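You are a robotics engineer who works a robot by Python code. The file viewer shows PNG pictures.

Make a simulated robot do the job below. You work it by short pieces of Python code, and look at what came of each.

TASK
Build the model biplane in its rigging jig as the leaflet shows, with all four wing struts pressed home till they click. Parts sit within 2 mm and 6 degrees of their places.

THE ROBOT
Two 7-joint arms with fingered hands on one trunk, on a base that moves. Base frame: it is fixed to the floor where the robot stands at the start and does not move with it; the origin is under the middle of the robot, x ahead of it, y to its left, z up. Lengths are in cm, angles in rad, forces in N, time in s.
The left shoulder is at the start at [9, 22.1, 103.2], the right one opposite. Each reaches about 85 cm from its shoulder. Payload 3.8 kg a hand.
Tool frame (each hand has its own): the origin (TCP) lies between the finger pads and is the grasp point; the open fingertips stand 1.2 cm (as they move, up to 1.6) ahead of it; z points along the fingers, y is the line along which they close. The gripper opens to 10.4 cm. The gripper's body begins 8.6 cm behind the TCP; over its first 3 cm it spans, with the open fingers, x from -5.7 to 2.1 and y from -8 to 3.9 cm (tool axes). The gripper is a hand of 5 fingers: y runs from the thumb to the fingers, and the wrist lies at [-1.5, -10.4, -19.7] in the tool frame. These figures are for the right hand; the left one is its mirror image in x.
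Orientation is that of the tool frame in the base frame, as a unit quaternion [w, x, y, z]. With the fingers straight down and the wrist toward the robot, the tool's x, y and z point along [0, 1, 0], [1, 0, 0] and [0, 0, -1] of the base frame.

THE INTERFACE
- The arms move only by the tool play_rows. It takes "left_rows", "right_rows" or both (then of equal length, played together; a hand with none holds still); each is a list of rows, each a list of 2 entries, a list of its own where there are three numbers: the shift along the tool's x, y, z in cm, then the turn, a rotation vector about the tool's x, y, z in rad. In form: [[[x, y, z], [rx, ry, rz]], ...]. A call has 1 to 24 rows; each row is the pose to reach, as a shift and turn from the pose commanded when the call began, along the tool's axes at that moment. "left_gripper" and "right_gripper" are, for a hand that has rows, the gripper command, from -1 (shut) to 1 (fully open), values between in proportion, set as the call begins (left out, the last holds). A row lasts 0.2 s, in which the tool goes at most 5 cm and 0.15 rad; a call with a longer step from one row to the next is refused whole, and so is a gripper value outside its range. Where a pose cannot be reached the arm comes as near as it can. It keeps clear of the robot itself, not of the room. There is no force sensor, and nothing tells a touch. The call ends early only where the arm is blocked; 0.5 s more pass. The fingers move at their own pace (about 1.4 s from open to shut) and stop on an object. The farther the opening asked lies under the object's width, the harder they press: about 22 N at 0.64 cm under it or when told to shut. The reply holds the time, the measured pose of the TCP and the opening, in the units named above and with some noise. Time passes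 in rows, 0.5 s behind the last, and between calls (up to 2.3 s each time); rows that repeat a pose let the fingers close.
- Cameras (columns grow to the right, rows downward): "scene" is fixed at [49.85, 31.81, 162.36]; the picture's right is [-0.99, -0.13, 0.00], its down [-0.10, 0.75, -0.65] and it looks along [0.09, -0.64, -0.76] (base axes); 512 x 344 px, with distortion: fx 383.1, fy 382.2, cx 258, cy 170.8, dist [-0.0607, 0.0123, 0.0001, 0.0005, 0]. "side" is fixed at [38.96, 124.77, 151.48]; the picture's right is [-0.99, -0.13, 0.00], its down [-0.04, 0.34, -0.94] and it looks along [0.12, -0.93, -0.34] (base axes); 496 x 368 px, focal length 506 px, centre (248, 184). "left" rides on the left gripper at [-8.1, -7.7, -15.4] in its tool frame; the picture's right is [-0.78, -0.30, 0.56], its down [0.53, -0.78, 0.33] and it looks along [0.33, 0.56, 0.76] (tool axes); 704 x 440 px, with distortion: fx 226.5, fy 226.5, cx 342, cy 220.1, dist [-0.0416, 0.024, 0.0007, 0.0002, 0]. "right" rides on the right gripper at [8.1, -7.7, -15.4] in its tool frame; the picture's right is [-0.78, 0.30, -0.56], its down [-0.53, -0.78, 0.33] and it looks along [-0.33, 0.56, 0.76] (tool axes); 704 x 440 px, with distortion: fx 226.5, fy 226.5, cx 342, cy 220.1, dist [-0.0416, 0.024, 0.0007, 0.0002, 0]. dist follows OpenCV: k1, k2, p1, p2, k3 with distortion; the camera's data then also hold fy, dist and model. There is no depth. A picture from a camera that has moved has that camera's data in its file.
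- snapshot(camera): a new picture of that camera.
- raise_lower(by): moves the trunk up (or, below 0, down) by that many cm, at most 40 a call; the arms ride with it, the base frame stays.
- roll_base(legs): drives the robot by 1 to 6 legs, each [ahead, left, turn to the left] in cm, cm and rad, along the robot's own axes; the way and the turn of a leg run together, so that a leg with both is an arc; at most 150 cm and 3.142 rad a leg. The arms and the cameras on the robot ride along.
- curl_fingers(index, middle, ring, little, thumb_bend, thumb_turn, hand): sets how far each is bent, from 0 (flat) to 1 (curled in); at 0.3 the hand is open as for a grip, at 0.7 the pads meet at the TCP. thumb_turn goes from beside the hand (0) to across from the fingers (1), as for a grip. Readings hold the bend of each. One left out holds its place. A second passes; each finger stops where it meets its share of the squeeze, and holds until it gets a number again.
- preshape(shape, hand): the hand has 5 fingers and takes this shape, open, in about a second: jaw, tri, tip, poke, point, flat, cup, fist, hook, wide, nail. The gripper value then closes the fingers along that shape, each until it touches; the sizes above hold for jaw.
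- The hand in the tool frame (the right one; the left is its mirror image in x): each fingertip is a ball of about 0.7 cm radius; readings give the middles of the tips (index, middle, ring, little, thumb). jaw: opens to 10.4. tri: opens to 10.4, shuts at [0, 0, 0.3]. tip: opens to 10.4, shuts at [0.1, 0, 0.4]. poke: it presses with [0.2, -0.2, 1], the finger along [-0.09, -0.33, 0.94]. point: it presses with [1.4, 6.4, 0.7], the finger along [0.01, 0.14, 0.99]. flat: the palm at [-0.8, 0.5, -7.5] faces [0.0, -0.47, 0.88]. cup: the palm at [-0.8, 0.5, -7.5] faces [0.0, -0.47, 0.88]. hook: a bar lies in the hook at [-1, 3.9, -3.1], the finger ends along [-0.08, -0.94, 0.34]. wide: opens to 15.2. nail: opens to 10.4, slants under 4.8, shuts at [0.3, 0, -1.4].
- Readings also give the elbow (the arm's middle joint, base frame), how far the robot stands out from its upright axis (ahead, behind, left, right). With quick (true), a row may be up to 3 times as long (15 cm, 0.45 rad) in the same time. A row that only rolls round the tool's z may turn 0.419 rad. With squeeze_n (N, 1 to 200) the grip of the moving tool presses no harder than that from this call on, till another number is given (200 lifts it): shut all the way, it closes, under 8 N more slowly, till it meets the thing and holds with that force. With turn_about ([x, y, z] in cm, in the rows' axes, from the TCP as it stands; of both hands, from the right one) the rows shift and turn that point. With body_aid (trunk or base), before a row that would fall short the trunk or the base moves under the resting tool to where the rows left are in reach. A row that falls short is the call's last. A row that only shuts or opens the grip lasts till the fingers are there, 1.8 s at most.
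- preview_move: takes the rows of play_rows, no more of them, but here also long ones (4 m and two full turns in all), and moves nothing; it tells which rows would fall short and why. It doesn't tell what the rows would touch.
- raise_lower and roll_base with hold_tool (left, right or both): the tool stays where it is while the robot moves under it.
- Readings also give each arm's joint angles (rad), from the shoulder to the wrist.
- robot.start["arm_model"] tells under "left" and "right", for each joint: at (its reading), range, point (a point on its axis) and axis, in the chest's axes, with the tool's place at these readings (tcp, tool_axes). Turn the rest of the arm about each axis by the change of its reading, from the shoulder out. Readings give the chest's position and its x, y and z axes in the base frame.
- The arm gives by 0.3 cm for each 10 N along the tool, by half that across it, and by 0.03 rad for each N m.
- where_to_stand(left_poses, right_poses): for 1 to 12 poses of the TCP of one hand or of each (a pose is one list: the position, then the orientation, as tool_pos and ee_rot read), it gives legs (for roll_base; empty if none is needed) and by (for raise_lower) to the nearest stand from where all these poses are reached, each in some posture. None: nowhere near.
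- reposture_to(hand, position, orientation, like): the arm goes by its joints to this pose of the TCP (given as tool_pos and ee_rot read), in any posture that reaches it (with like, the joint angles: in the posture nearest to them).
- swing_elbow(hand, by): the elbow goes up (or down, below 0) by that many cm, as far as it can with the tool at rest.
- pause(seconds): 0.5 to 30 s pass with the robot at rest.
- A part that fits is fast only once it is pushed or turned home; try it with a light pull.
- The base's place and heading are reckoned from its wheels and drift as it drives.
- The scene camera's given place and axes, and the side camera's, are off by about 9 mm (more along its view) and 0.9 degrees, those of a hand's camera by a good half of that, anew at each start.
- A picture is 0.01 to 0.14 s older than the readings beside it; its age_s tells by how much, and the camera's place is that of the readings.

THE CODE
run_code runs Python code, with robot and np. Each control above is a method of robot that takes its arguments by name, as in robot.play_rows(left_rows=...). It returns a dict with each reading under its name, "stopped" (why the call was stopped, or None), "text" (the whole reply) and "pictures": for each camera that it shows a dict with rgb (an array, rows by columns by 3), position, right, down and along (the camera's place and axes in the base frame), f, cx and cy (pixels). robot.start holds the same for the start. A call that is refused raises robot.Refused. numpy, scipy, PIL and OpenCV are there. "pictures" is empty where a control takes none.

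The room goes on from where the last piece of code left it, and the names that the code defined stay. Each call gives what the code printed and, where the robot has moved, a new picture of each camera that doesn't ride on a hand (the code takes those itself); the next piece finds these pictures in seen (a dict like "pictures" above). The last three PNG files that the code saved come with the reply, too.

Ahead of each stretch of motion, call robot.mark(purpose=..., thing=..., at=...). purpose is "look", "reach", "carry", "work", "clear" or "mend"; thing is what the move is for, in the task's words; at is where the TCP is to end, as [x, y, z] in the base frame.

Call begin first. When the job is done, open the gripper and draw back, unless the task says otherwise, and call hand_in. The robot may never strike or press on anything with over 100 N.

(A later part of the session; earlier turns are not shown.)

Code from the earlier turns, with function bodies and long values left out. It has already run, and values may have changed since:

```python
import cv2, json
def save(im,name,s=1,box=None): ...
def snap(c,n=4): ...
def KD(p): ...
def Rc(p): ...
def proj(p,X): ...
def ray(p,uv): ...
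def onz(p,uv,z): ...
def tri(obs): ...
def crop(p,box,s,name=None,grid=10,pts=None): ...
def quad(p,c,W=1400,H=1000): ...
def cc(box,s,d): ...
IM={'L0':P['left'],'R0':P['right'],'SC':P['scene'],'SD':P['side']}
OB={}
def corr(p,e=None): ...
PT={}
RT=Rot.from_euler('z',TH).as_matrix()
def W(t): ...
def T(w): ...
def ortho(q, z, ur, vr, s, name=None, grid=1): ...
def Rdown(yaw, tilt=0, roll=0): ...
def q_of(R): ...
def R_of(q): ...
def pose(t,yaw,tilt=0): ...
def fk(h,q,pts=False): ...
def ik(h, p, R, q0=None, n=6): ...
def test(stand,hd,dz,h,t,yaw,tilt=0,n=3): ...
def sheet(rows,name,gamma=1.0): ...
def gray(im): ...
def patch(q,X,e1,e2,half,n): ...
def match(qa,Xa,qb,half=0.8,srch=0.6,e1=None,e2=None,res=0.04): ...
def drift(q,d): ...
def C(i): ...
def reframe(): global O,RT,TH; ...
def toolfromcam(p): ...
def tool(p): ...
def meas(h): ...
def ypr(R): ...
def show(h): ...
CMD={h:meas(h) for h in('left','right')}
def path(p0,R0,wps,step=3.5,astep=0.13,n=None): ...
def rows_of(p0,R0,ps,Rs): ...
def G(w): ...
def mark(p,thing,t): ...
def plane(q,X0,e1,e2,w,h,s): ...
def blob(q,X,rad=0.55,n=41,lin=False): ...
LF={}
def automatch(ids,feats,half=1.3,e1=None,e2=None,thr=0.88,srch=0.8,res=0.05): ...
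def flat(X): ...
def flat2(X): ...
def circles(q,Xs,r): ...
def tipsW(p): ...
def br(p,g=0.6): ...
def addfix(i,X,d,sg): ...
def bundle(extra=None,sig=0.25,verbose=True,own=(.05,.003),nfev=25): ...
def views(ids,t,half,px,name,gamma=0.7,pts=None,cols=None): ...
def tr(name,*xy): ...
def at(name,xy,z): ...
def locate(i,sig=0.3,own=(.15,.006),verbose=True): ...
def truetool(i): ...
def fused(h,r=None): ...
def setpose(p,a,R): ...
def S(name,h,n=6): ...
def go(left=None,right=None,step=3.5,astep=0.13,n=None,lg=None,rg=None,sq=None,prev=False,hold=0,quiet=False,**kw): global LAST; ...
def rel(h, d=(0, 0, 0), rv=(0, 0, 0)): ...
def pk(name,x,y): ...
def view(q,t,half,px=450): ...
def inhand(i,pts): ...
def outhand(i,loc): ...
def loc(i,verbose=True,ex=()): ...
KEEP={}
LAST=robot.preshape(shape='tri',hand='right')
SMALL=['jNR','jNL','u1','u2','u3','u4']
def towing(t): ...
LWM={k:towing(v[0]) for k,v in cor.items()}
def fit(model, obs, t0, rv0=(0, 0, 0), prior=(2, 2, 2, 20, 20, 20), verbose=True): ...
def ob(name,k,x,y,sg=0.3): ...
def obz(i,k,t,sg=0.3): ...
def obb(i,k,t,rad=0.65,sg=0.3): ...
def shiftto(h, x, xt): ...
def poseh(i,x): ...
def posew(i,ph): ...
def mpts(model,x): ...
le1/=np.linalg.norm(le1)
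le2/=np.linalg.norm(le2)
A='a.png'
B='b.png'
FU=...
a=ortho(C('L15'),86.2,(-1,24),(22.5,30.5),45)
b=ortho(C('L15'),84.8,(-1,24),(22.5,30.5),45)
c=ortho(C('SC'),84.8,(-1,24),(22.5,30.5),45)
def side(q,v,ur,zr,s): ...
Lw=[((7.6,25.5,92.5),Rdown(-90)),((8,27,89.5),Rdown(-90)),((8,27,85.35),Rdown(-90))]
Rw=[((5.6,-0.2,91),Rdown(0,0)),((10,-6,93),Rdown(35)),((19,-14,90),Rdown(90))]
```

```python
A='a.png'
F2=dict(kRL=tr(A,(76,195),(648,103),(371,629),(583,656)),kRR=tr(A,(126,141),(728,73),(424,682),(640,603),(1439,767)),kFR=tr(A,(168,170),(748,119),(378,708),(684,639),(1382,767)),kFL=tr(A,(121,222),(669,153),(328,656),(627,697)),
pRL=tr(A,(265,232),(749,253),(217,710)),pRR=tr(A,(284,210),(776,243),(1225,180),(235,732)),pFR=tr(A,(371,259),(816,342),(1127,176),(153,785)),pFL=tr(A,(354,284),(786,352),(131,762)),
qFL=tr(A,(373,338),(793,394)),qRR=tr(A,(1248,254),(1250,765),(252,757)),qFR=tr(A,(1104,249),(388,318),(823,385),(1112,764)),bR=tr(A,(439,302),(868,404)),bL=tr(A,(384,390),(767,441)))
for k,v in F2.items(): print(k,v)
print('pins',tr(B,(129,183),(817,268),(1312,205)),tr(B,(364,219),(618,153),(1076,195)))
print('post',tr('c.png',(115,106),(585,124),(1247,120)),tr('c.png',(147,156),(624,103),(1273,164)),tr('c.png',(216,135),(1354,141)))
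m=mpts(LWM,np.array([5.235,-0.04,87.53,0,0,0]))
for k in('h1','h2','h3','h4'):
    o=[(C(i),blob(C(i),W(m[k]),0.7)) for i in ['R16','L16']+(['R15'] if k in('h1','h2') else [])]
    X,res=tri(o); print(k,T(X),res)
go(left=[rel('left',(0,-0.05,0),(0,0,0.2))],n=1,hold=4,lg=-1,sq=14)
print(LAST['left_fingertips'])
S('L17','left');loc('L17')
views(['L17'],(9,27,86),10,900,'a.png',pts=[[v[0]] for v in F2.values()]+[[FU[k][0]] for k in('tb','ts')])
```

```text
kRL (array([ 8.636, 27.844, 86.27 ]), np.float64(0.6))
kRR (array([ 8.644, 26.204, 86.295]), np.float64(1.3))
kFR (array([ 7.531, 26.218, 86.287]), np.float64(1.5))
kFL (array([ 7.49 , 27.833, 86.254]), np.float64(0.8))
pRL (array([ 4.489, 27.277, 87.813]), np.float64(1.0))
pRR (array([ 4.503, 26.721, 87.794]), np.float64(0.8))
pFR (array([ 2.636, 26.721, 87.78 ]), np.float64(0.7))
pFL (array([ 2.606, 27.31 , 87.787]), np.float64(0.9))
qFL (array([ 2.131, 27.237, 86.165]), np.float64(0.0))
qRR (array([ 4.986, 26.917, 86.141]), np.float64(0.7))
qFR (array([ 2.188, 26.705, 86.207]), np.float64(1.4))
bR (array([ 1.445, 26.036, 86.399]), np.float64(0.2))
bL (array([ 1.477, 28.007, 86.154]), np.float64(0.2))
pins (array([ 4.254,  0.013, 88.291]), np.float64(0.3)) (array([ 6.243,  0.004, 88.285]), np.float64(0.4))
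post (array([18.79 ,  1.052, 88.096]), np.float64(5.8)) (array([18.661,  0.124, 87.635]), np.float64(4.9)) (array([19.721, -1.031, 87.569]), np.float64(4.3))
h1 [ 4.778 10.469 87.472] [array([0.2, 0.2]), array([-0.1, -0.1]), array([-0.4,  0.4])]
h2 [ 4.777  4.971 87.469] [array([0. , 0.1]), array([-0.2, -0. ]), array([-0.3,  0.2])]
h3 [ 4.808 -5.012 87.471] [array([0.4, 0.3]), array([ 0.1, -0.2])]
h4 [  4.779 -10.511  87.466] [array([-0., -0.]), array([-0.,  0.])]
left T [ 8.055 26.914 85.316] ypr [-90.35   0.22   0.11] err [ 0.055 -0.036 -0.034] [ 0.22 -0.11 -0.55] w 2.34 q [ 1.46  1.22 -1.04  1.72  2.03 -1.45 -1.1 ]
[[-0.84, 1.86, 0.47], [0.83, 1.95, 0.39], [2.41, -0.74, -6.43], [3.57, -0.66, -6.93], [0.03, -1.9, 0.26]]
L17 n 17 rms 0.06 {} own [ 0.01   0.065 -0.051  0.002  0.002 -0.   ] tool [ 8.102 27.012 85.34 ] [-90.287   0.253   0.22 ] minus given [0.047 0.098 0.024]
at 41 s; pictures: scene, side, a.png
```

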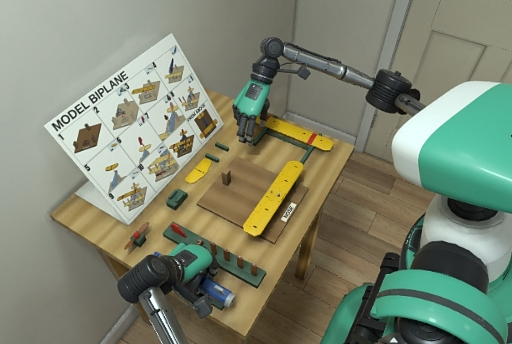

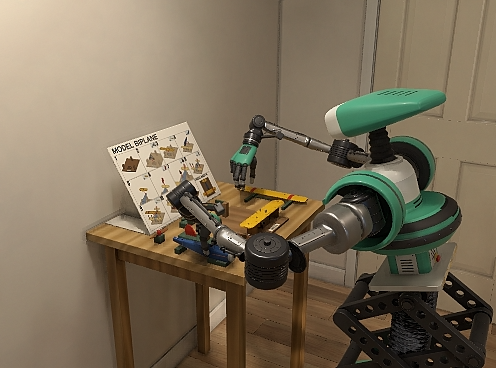

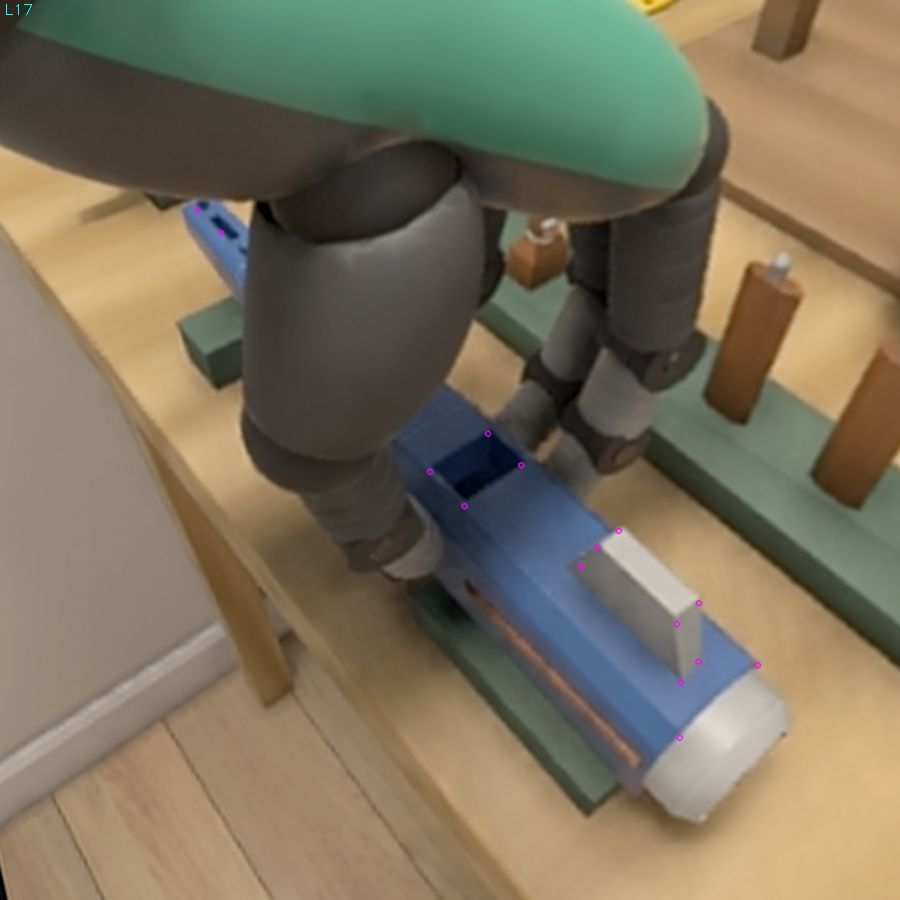

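```python
FM=dict(kRL=(4.57,.81,0),kRR=(4.57,-.81,0),kFR=(3.45,-.81,0),kFL=(3.45,.81,0),pRL=(.43,.285,1.52),pRR=(.43,-.285,1.52),pFR=(-1.445,-.285,1.52),pFL=(-1.445,.285,1.52),tf=(13.87,0,-.34),tb=(16.51,0,-.31),ts=(15.22,0,-.37),eR=(16.87,-.53,-.41),eRb=(16.89,-.5,-1.29))
FM={k:np.array(v,float) for k,v in FM.items()}
PH=poseh('L17',np.array([4.065,26.98,86.27,0,0,0]))
mark('carry','fuselage',(9.28,0.03,89.55))
wp=[((8.05,26.95,89),Rdown(-90)),((8.3,23,93),Rdown(-90)),((9.1,4,93),Rdown(-90)),((9.25,0.0,90.75),Rdown(-90))]
if go(left=wp,step=2.8,prev=True):
    go(left=wp,step=2.8)
    S('L18','left');S('R18','right');S('SC18','scene');loc('L18');loc('R18')
    x=posew('L18',PH); print(x); m=mpts(FM,x); pts=[[v] for v in m.values()]
    views(['L18','R18'],(6,0,90.5),5,720,'a.png',pts=pts)
    views(['L18','R18','SC18'],(19.5,0,90.5),3.2,480,'b.png',pts=pts)
    save(br(IM['L18'],0.8),'l.png',2)
```

```text
15 every row is in reach
left T [ 9.182 -0.076 90.679] ypr [-90.25   0.36   0.08] err [-0.068 -0.076 -0.071] [ 0.36 -0.08 -0.25] w 2.33 q [ 1.69  0.57 -1.16  1.68  1.77 -1.34 -0.5 ]
L18 n 3 rms 0.09 {} own [ 0.007  0.08  -0.041  0.001 -0.    -0.001] tool [ 9.211  0.019 90.678] [-90.267   0.398   0.105] minus given [ 0.029  0.095 -0.001]
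R18 n 16 rms 0.19 {'jNR': [-0.9, -0.2]} own [ 0.038 -0.     0.008 -0.001  0.001 -0.001] tool [ 18.978 -13.983  90.036] [89.828 -0.223  0.012] minus given [-0.003  0.029  0.004]
[ 5.176 -0.017 91.617  0.145  0.114  0.021]
at 44 s; pictures: scene, side, a.png, b.png, l.png
```

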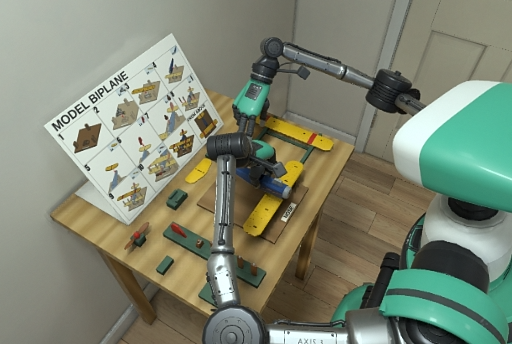

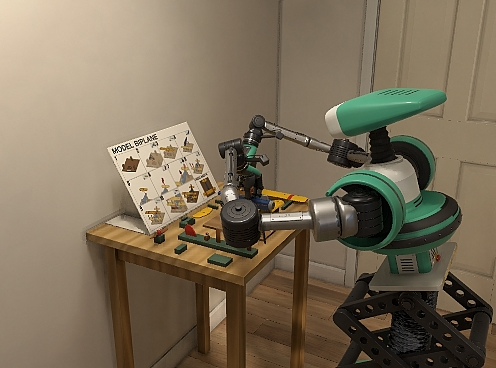

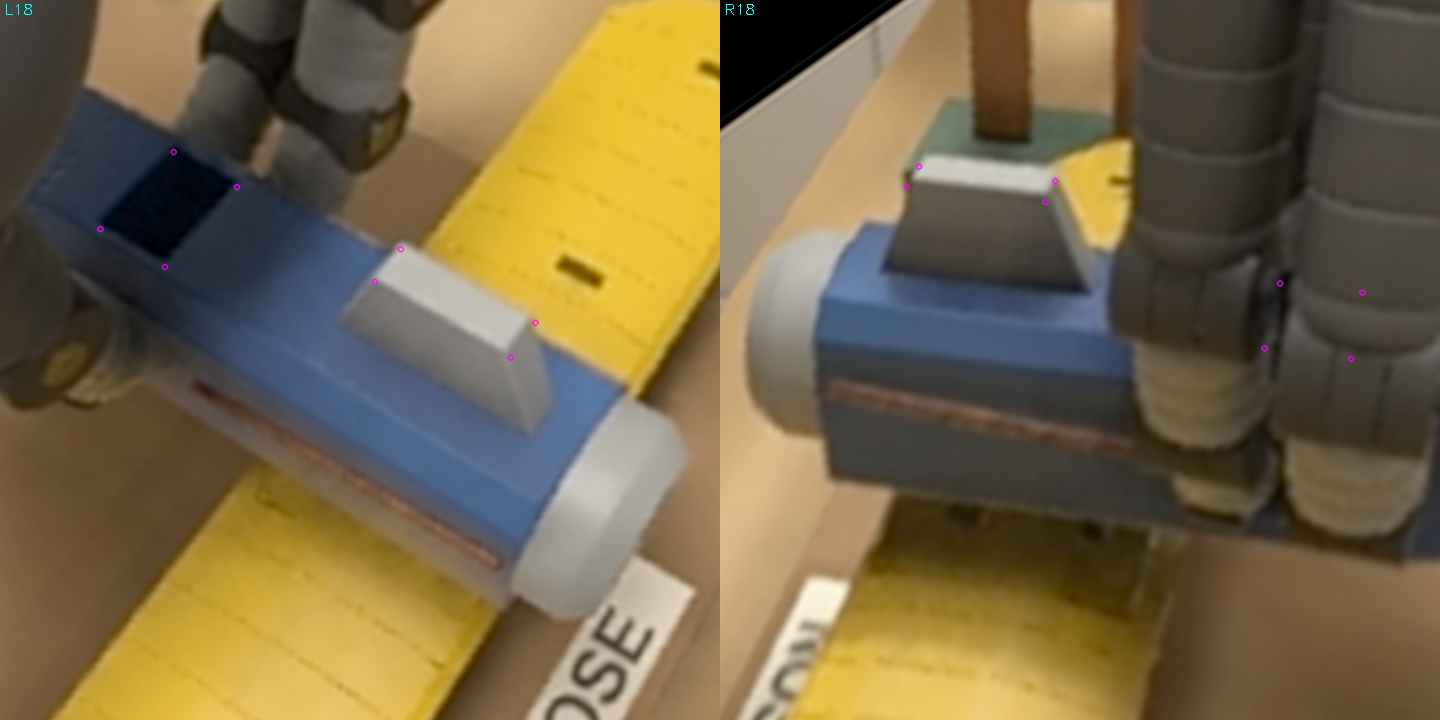

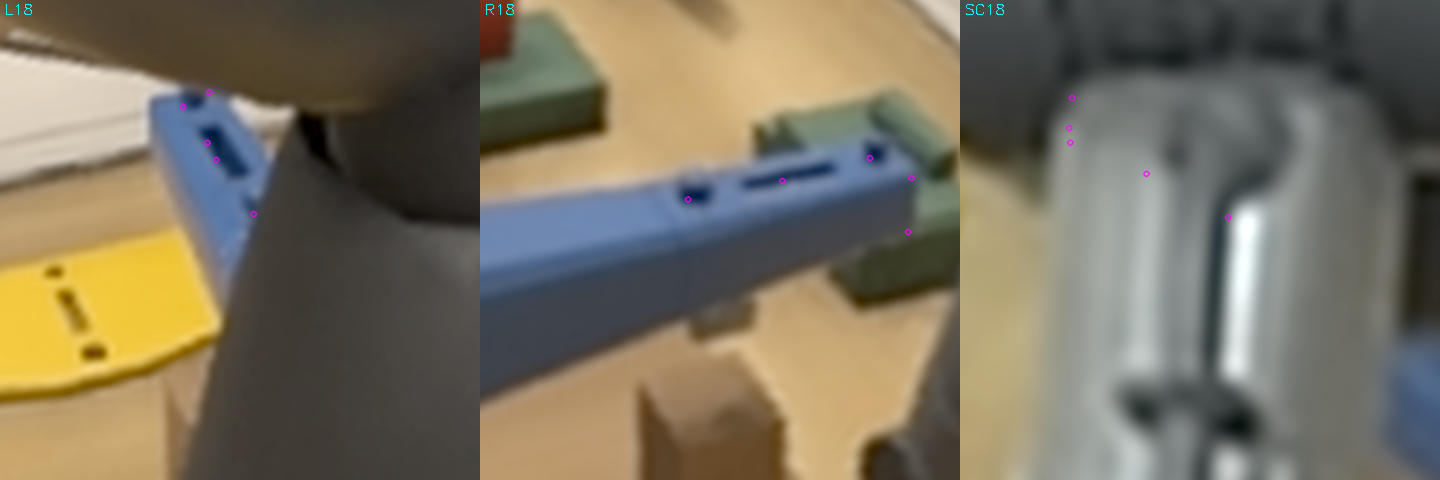

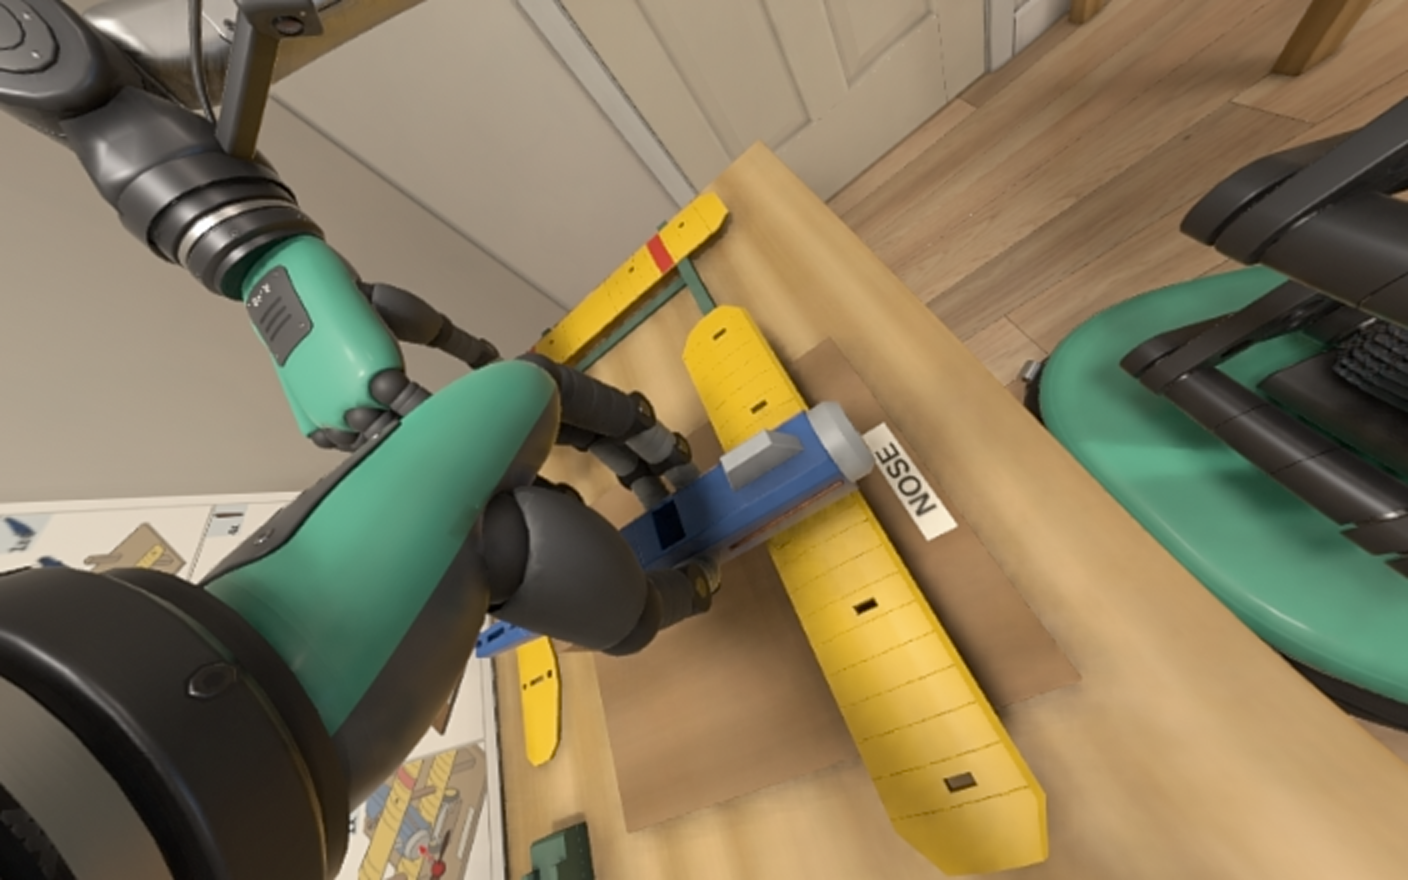

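```python
def yblob(q,X,ru=0.8,rv=0.55,res=0.025):
    nu=int(ru/res)*2+1; nv=int(rv/res)*2+1
    a=np.linspace(-ru,ru,nu); b=np.linspace(-rv,rv,nv); A_,B_=np.meshgrid(a,b)
    uv=proj(q,X+A_.reshape(-1,1)*RT[:,0]+B_.reshape(-1,1)*RT[:,1]).astype(np.float32).reshape(nv,nu,2)
    h,w=q['rgb'].shape[:2]
    if uv[...,0].min()<0 or uv[...,1].min()<0 or uv[...,0].max()>w-1 or uv[...,1].max()>h-1: return None
    p=cv2.remap(q['rgb'].astype(np.float32),uv[...,0],uv[...,1],cv2.INTER_CUBIC)
    g=(p[...,0]+p[...,1])/2-p[...,2]; rim=np.r_[g[0],g[-1],g[:,0],g[:,-1]]; bg=np.median(rim)
    if bg<45 or rim.min()<0.62*bg: return None
    wt=np.clip((0.86-g/bg)/0.35,0,1)
    if wt.sum()*res*res<0.06: return None
    return proj(q,X+(wt*A_).sum()/wt.sum()*RT[:,0]+(wt*B_).sum()/wt.sum()*RT[:,1])[0]
for k,t in dict(w1=(4.78,10.47,87.47),w2=(4.78,4.975,87.47),w3=(4.79,-5.01,87.47),w4=(4.78,-10.51,87.47)).items():
    o=[(C(i),yblob(C(i),W(t))) for i in ['R16','L16','R15','L15']]; o=[a for a in o if a[1] is not None]
    X,res=tri(o); print(k,T(X),res); PT[k]=W(t)
WS=['w1','w2','w3','w4']
def loc(i,verbose=True,ex=(),extra=None):
    OB[i]={}; automatch([i],LF,e1=le1,e2=le2); automatch([i],{'n0':0,'n1':0},half=1.2,thr=0.88)
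    automatch([i],{k:0 for k in SMALL if k not in ex},half=0.6,thr=0.88,srch=0.5)
    for k in WS:
        if k not in ex:
            b=yblob(C(i),PT[k])
            if b is not None: OB[i][k]=b
    if extra: OB[i].update(extra)
    if len(OB[i])>=2: locate(i,own=(.07,.002),verbose=verbose)
    elif verbose: print(i,'too few',len(OB[i]))
    if verbose: print('   ',[k for k in OB[i] if k[0]!='f'])
    KEEP[i]=OB.pop(i)
SMALL=['u1','u2','u3','u4']
loc('L18');loc('R18')
A='a.png'
obs=[ob(A,'kRL',98,221),ob(A,'kRR',177,146),ob(A,'kFR',238,180),ob(A,'kFL',163,260),ob(A,'pRL',373,275),ob(A,'pRR',401,241),ob(A,'pFR',535,314),ob(A,'pFL',508,349),ob(A,'pFL',924,155),ob(A,'pFR',913,178),ob(A,'pRR',1050,194),ob(A,'pRL',1059,168),
ob(B,'tb',192,100),ob(B,'ts',223,152),ob(B,'tf',694,193),ob(B,'ts',788,174),ob(B,'tb',875,153),ob(B,'eR',916,170),ob(B,'eRb',914,226)]
x=fit(FM,obs,x[:3])
```

```text
w1 [ 4.768 10.439 87.482] [array([0.2, 0.1]), array([ 0. , -0.5]), array([0.2, 0.3]), array([0.1, 0.4])]
w2 [ 4.799  4.954 87.49 ] [array([0.1, 0.1]), array([-0.4, -0.1]), array([0.2, 0. ]), array([0.4, 0.1])]
w3 [ 4.819 -5.038 87.501] [array([0.3, 0.2]), array([ 0.1, -0.1])]
w4 [ 26.09  -50.518 153.631] [array([0., 0.])]
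L18 n 7 rms 0.07 {} own [-0.01   0.083 -0.078  0.001 -0.    -0.001] tool [ 9.212  0.041 90.713] [-90.287   0.422   0.111] minus given [0.03  0.117 0.033]
    ['n0', 'u1', 'u2', 'w1', 'w2', 'w3', 'w4']
R18 n 17 rms 0.09 {} own [ 0.031 -0.013  0.013 -0.001  0.001 -0.   ] tool [ 18.98  -13.981  90.034] [89.814 -0.196 -0.026] minus given [-0.001  0.031  0.002]
    ['u2', 'w3', 'w4']
kRL le [ 0.03 -0.11] kRR le [-0.56  0.55] kFR le [-0.19  0.33] kFL le [-0.17 -0.07] pRL le [-0.23 -0.14] pRR le [-0.11  0.24] pFR le [0.13 0.23] pFL le [ 0.25 -0.08] pFL ri [-0.46 -0.01] pFR ri [-0.48 -0.56] pRR ri [-0.13 -0.37] pRL ri [-0.34  0.48] tb le [-0.28  0.36] ts le [-0.11  0.06] tf ri [-0.09 -0.04] ts ri [-0.13  0.11] tb ri [0.08 0.12] eR ri [-0.21  0.4 ] eRb ri [-0.14  0.12] 
pose [ 5.219 -0.011 91.755  0.528  0.179 -0.352] sd [0.008 0.02  0.013 0.812 0.072 0.122]
at 44 s; pictures: none, as the robot has not moved
```

```python
PH=poseh('L18',x)
go(left=[shiftto('left',x,(5.245,0,91.45,0.3,0,0)),shiftto('left',x,(5.245,0,90.95,0.3,0,0))],n=5)
S('L19','left');S('R19','right');loc('L19');loc('R19')
x=posew('L19',PH); print(x); m=mpts(FM,x); pts=[[v] for v in m.values()]
views(['L19','R19'],(6,0,90),5,720,'a.png',pts=pts)
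views(['L19','R19'],(19.5,0,90),3.2,480,'b.png',pts=pts)
```

```text
left T [ 9.245 -0.007 89.906] ypr [-89.71  -0.17   0.36] err [-0.034 -0.038 -0.051] [ 0.06 -0.18 -0.06] w 2.33 q [ 1.67  0.58 -1.17  1.69  1.75 -1.31 -0.5 ]
L19 n 7 rms 0.08 {} own [ 0.001  0.067 -0.02   0.    -0.    -0.002] tool [ 9.273  0.058 89.898] [-89.826  -0.106   0.415] minus given [ 0.028  0.064 -0.008]
    ['n0', 'u1', 'u2', 'w1', 'w2', 'w3', 'w4']
R19 n 17 rms 0.12 {} own [ 0.023 -0.     0.019 -0.001  0.001 -0.001] tool [ 18.965 -13.967  90.03 ] [89.814 -0.211 -0.024] minus given [ 0.001  0.028 -0.009]
    ['u2', 'w3', 'w4']
[ 5.275 -0.017 90.92   0.    -0.125  0.109]
at 46 s; pictures: scene, side, a.png, b.png
```

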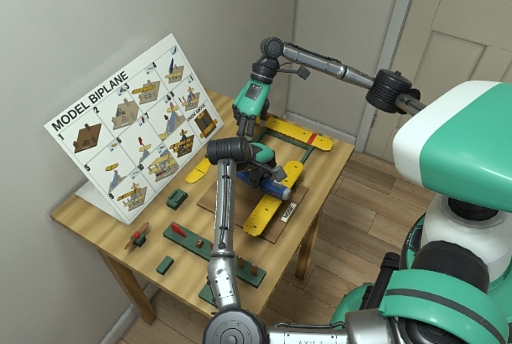

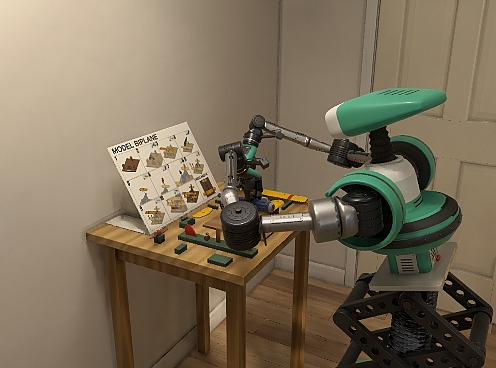

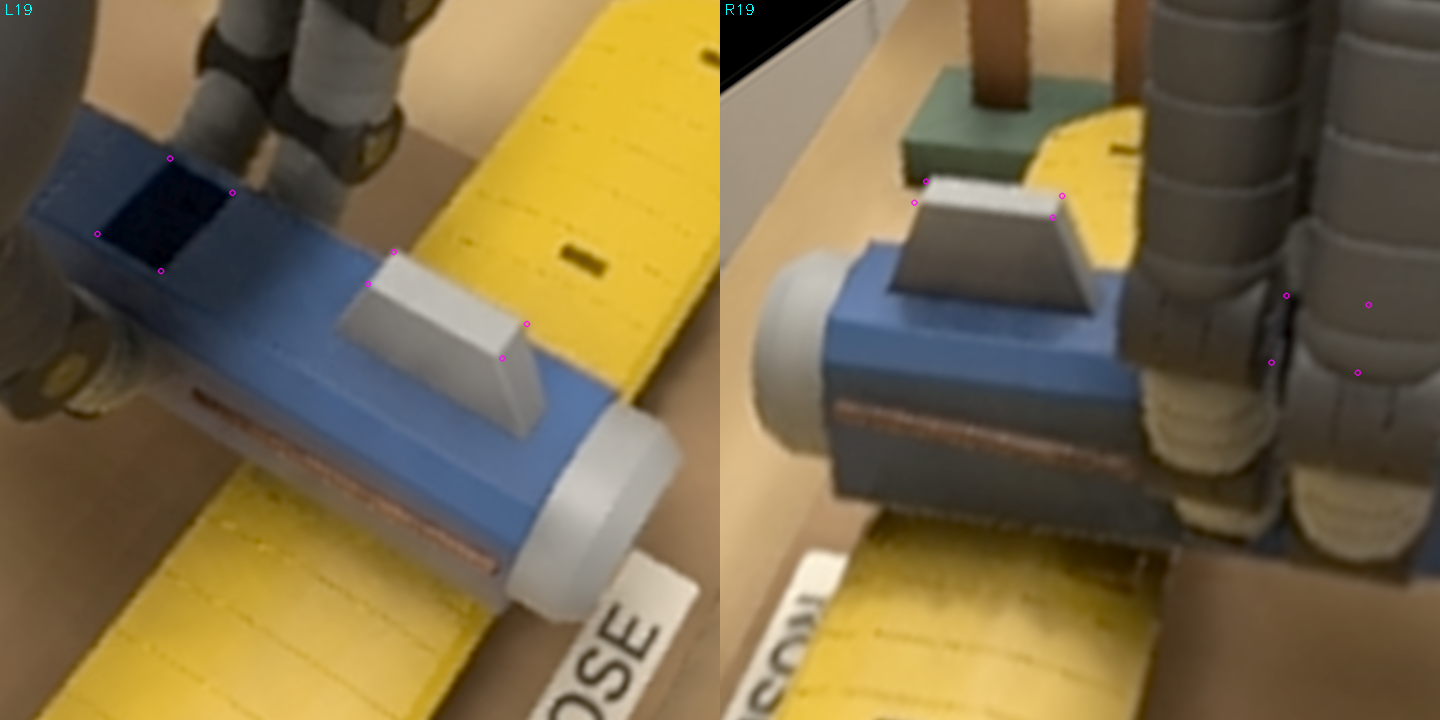

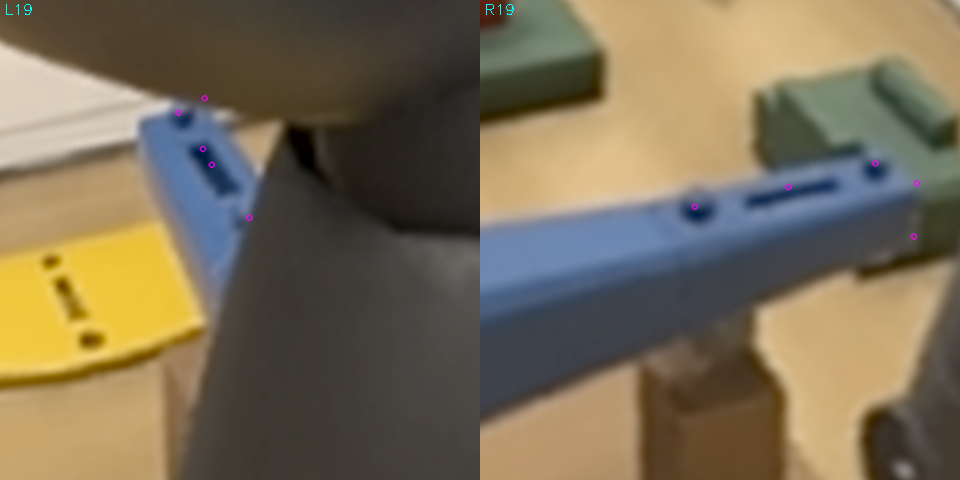

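```python
go(left=[rel('left',(-0.02,0.01,-0.52))],n=3)
S('L20','left');S('R20','right');loc('L20',0);loc('R20',0)
x=posew('L20',PH); print(x); m=mpts(FM,x); pts=[[v] for v in m.values()]
views(['L20','R20'],(6,0,89.5),5,720,'a.png',pts=pts)
views(['L20','R20'],(19.5,0,89.5),3.2,480,'b.png',pts=pts)
```

```text
left T [ 9.245  0.09  89.424] ypr [-89.77  -0.16   0.4 ] err [-0.014  0.048 -0.013] [ 0.07 -0.22 -0.12] w 2.33 q [ 1.66  0.59 -1.17  1.69  1.75 -1.31 -0.5 ]
[ 5.284 -0.004 90.453 -0.025 -0.157  0.141]
at 46 s; pictures: scene, side, a.png, b.png
```

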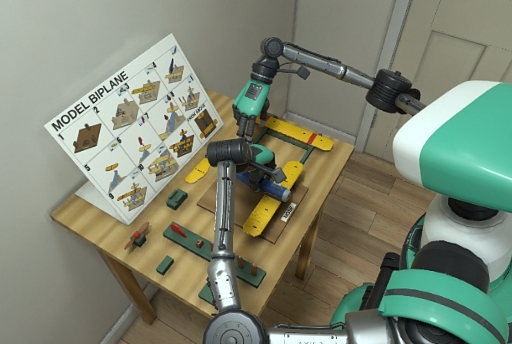

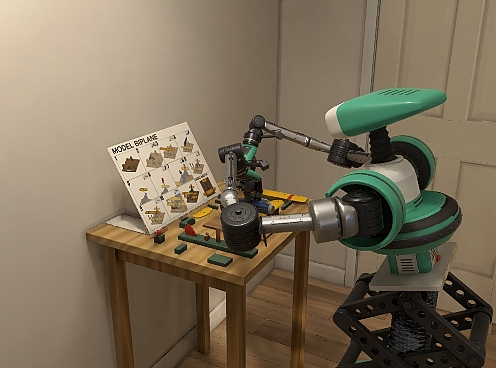

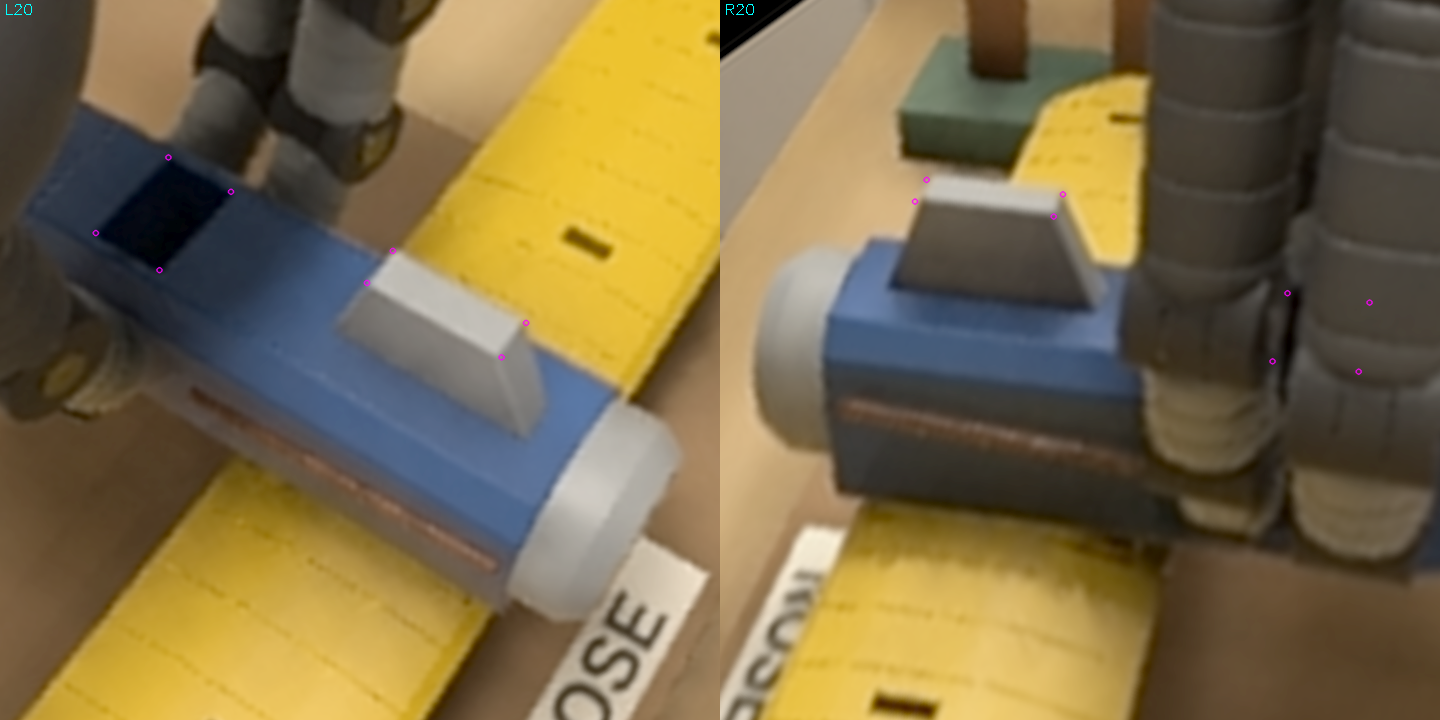

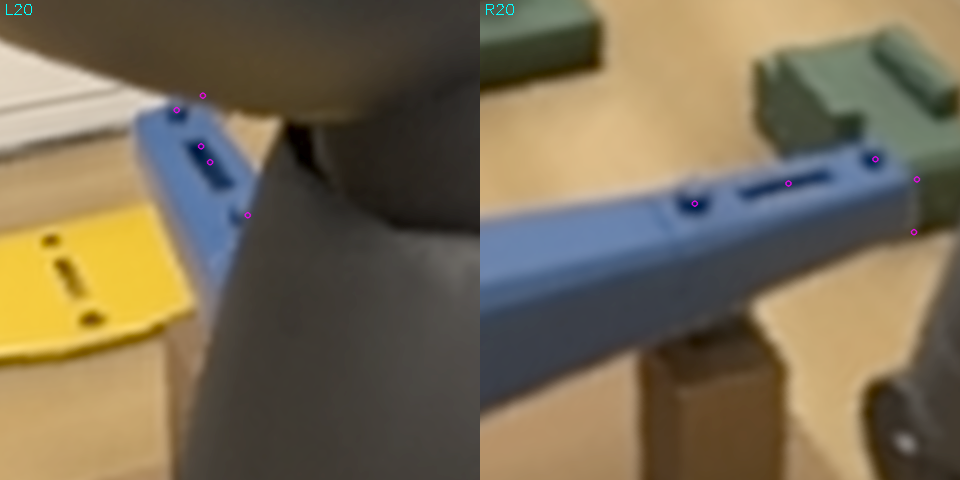

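```python
mark('clear','fuselage',(20,19,93))
go(left=[rel('left')],n=1,lg=G(4.8))
S('L21','left');S('R21','right');loc('L21',0);loc('R21',0)
views(['L21','R21'],(6,0,89.5),5,500,'c.png',pts=pts)
a=ortho(C('L3'),82.55,(24.5,31.5),(-6.5,6),55);b=ortho(C('L2'),82.55,(24.5,31.5),(-6.5,6),55);c=ortho(C('L18'),82.55,(24.5,31.5),(-6.5,6),55);d=ortho(C('R12'),82.55,(24.5,31.5),(-6.5,6),55)
sheet([[a,b],[c,d]],'a.png',0.8)
sheet([[side(C('R3'),11.2,(14,36),(84,106),32),side(C('R6'),0,(-8,14),(84,106),32)]],'b.png',0.7)
```

```text
left T [ 9.276  0.064 89.337] ypr [-89.73  -0.09   0.37] err [ 0.017  0.022 -0.1  ] [ 0.14 -0.19 -0.09] w 4.79 q [ 1.66  0.59 -1.17  1.69  1.75 -1.31 -0.5 ]
at 48 s; pictures: scene, side, c.png, a.png, b.png
```

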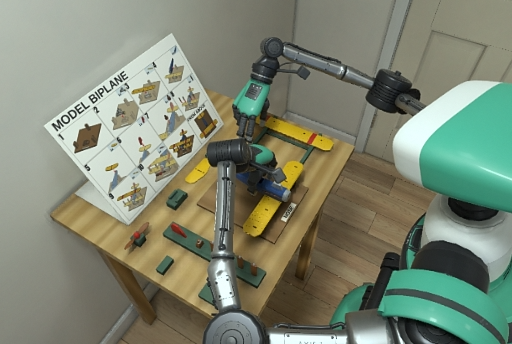

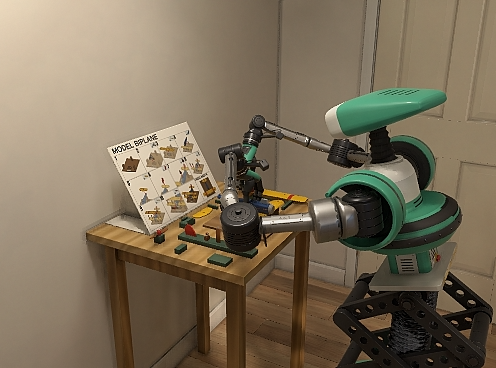

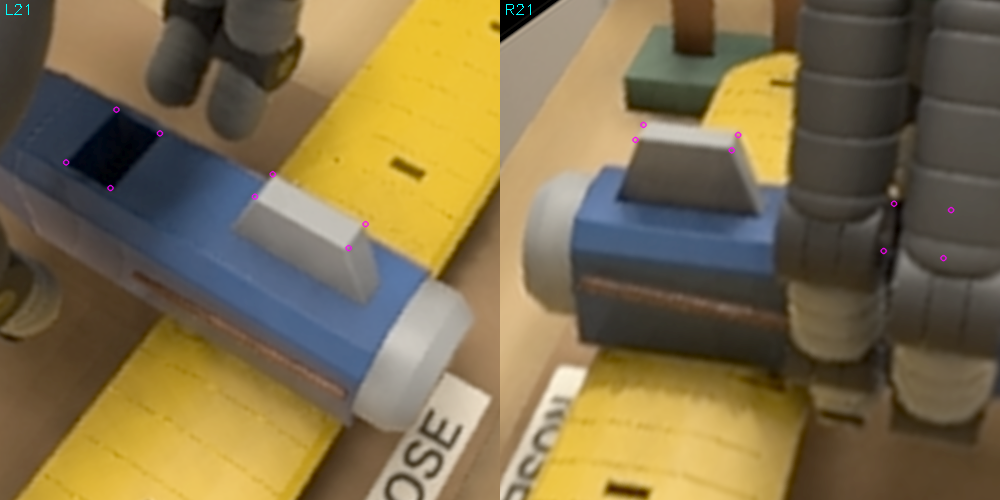

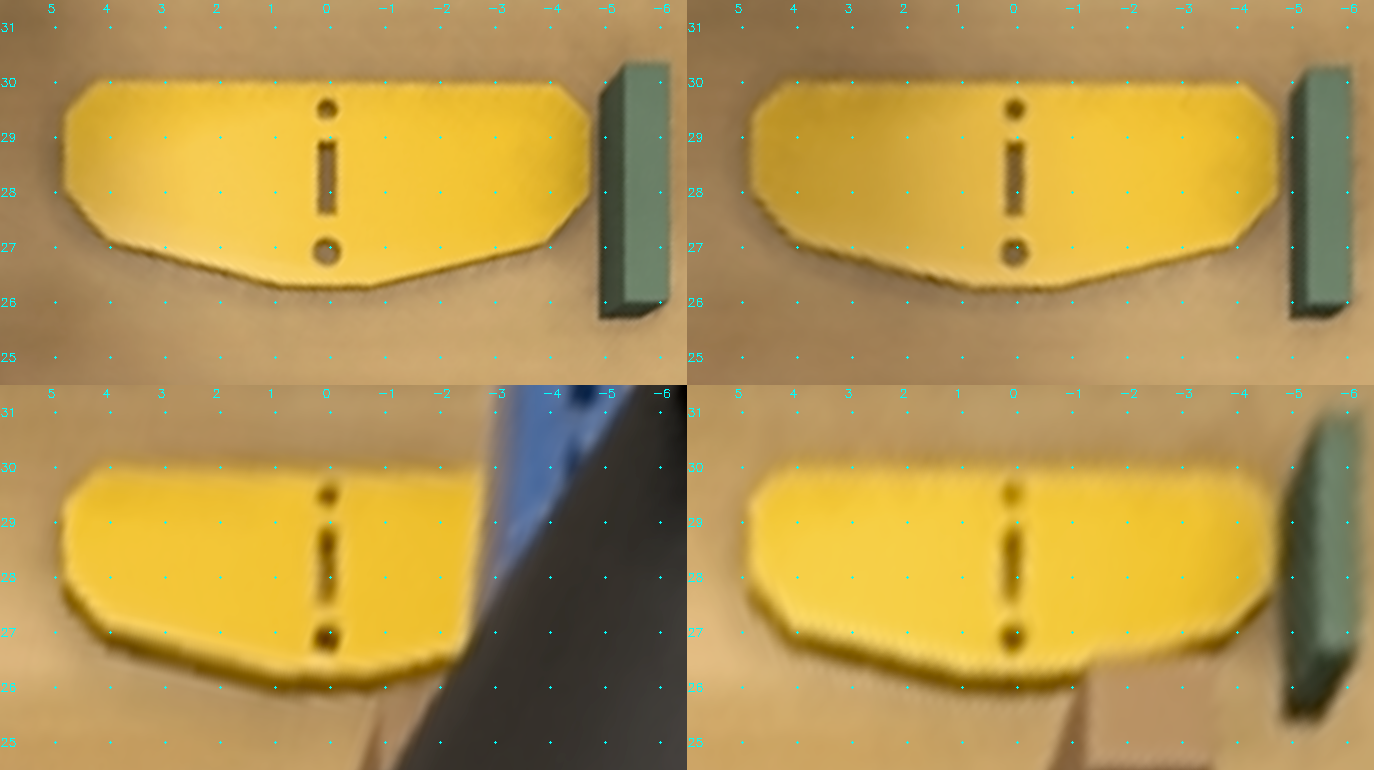

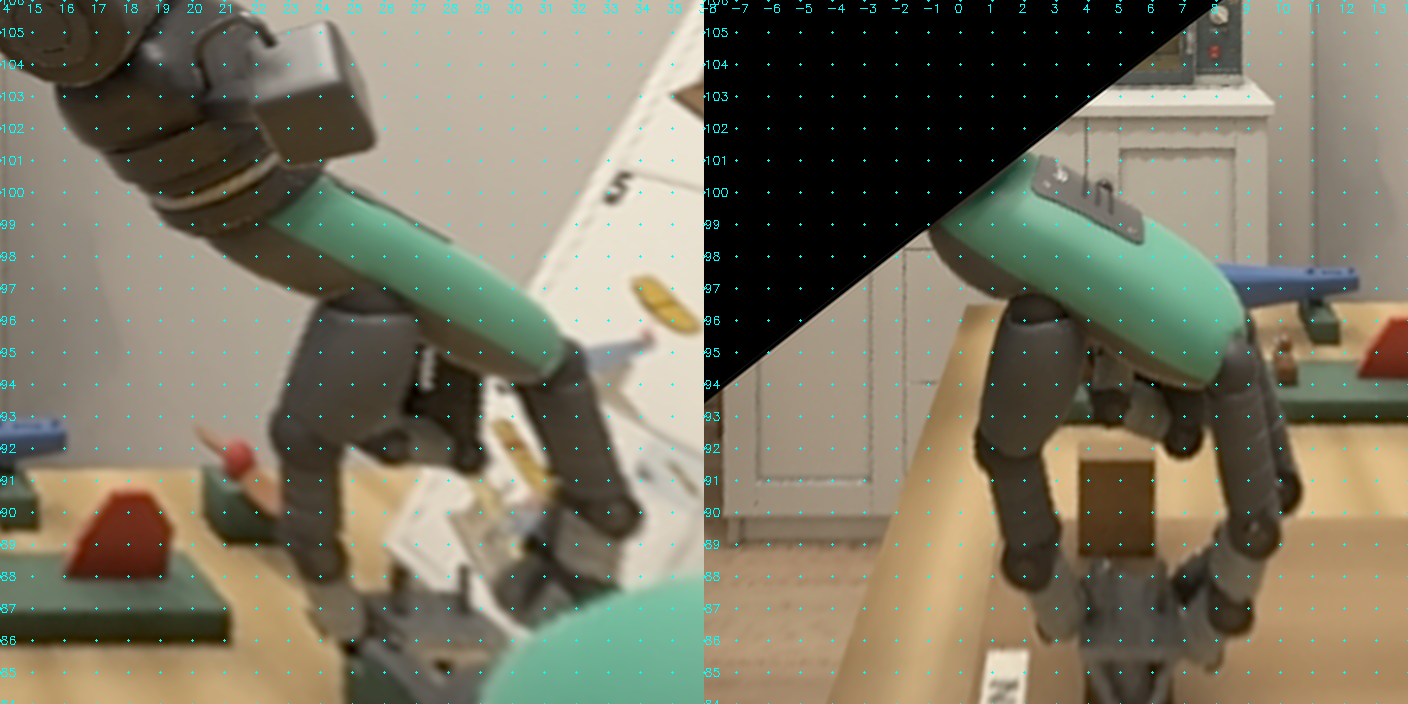

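```python
mark('reach','tailplane',(28.15,0.04,83.5))
LAST=robot.preshape(shape='nail',hand='right'); print(LAST['right_fingertips'],LAST['right_grip_width'])
Lw=[((9.3,0.05,93),Rdown(-90)),((13,8,95),Rdown(-90)),((21,19,91),Rdown(-90))]
Rw=[((21,-12.5,92.5),Rdown(72)),((26.5,-4,94),Rdown(20)),((28.15,0.04,92),Rdown(0))]
if go(left=Lw,right=Rw,prev=True):
    go(left=Lw,right=Rw,lg=G(2.6),rg=G(4.7))
    print(LAST['right_fingertips'],LAST['right_bend'])
    S('L22','left');S('R22','right');loc('L22');loc('R22')
    save(br(IM['L22'],0.8),'l.png',2);save(br(IM['R22'],0.8),'r.png',2)
```

```text
[[0.11, 5.49, 0.27], [-0.92, -0.22, -4.63], [-2.47, -0.69, -5.48], [-3.62, -0.76, -6.24], [0.0, -5.87, 0.2]] 10.01
15 every row is in reach
left T [20.963 18.91  91.179] ypr [-90.37   0.32  -0.03] err [-0.037 -0.09   0.179] [ 0.32  0.02 -0.37] w 2.52 q [ 1.75  0.64 -1.1   1.07  1.88 -1.61 -1.1 ]
right T [28.241  0.084 91.839] ypr [-0.1  -0.33 -0.08] err [ 0.091  0.044 -0.161] [-0.08 -0.33 -0.1 ] w 4.81 q [ 1.88  0.21 -1.34  1.14  0.98 -1.39  0.91]
[[0.08, 2.98, -1.4], [-0.88, -0.26, -4.71], [-2.47, -0.69, -5.48], [-3.62, -0.94, -6.14], [0.07, -3.11, -1.38]] [0.61, 0.93, 0.95, 0.96, 0.39, 1.0]
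L22 n 11 rms 0.14 {} own [-0.057  0.026  0.021  0.001  0.002  0.   ] tool [21.061 18.899 91.205] [-90.306   0.276   0.064] minus given [ 0.098 -0.011  0.025]
    ['w1', 'w2']
R22 n 13 rms 0.10 {} own [-0.034 -0.09  -0.    -0.001  0.001  0.   ] tool [28.311  0.186 91.841] [-0.032 -0.323 -0.017] minus given [0.07  0.102 0.002]
    ['u4']
at 52 s; pictures: scene, side, l.png, r.png
```

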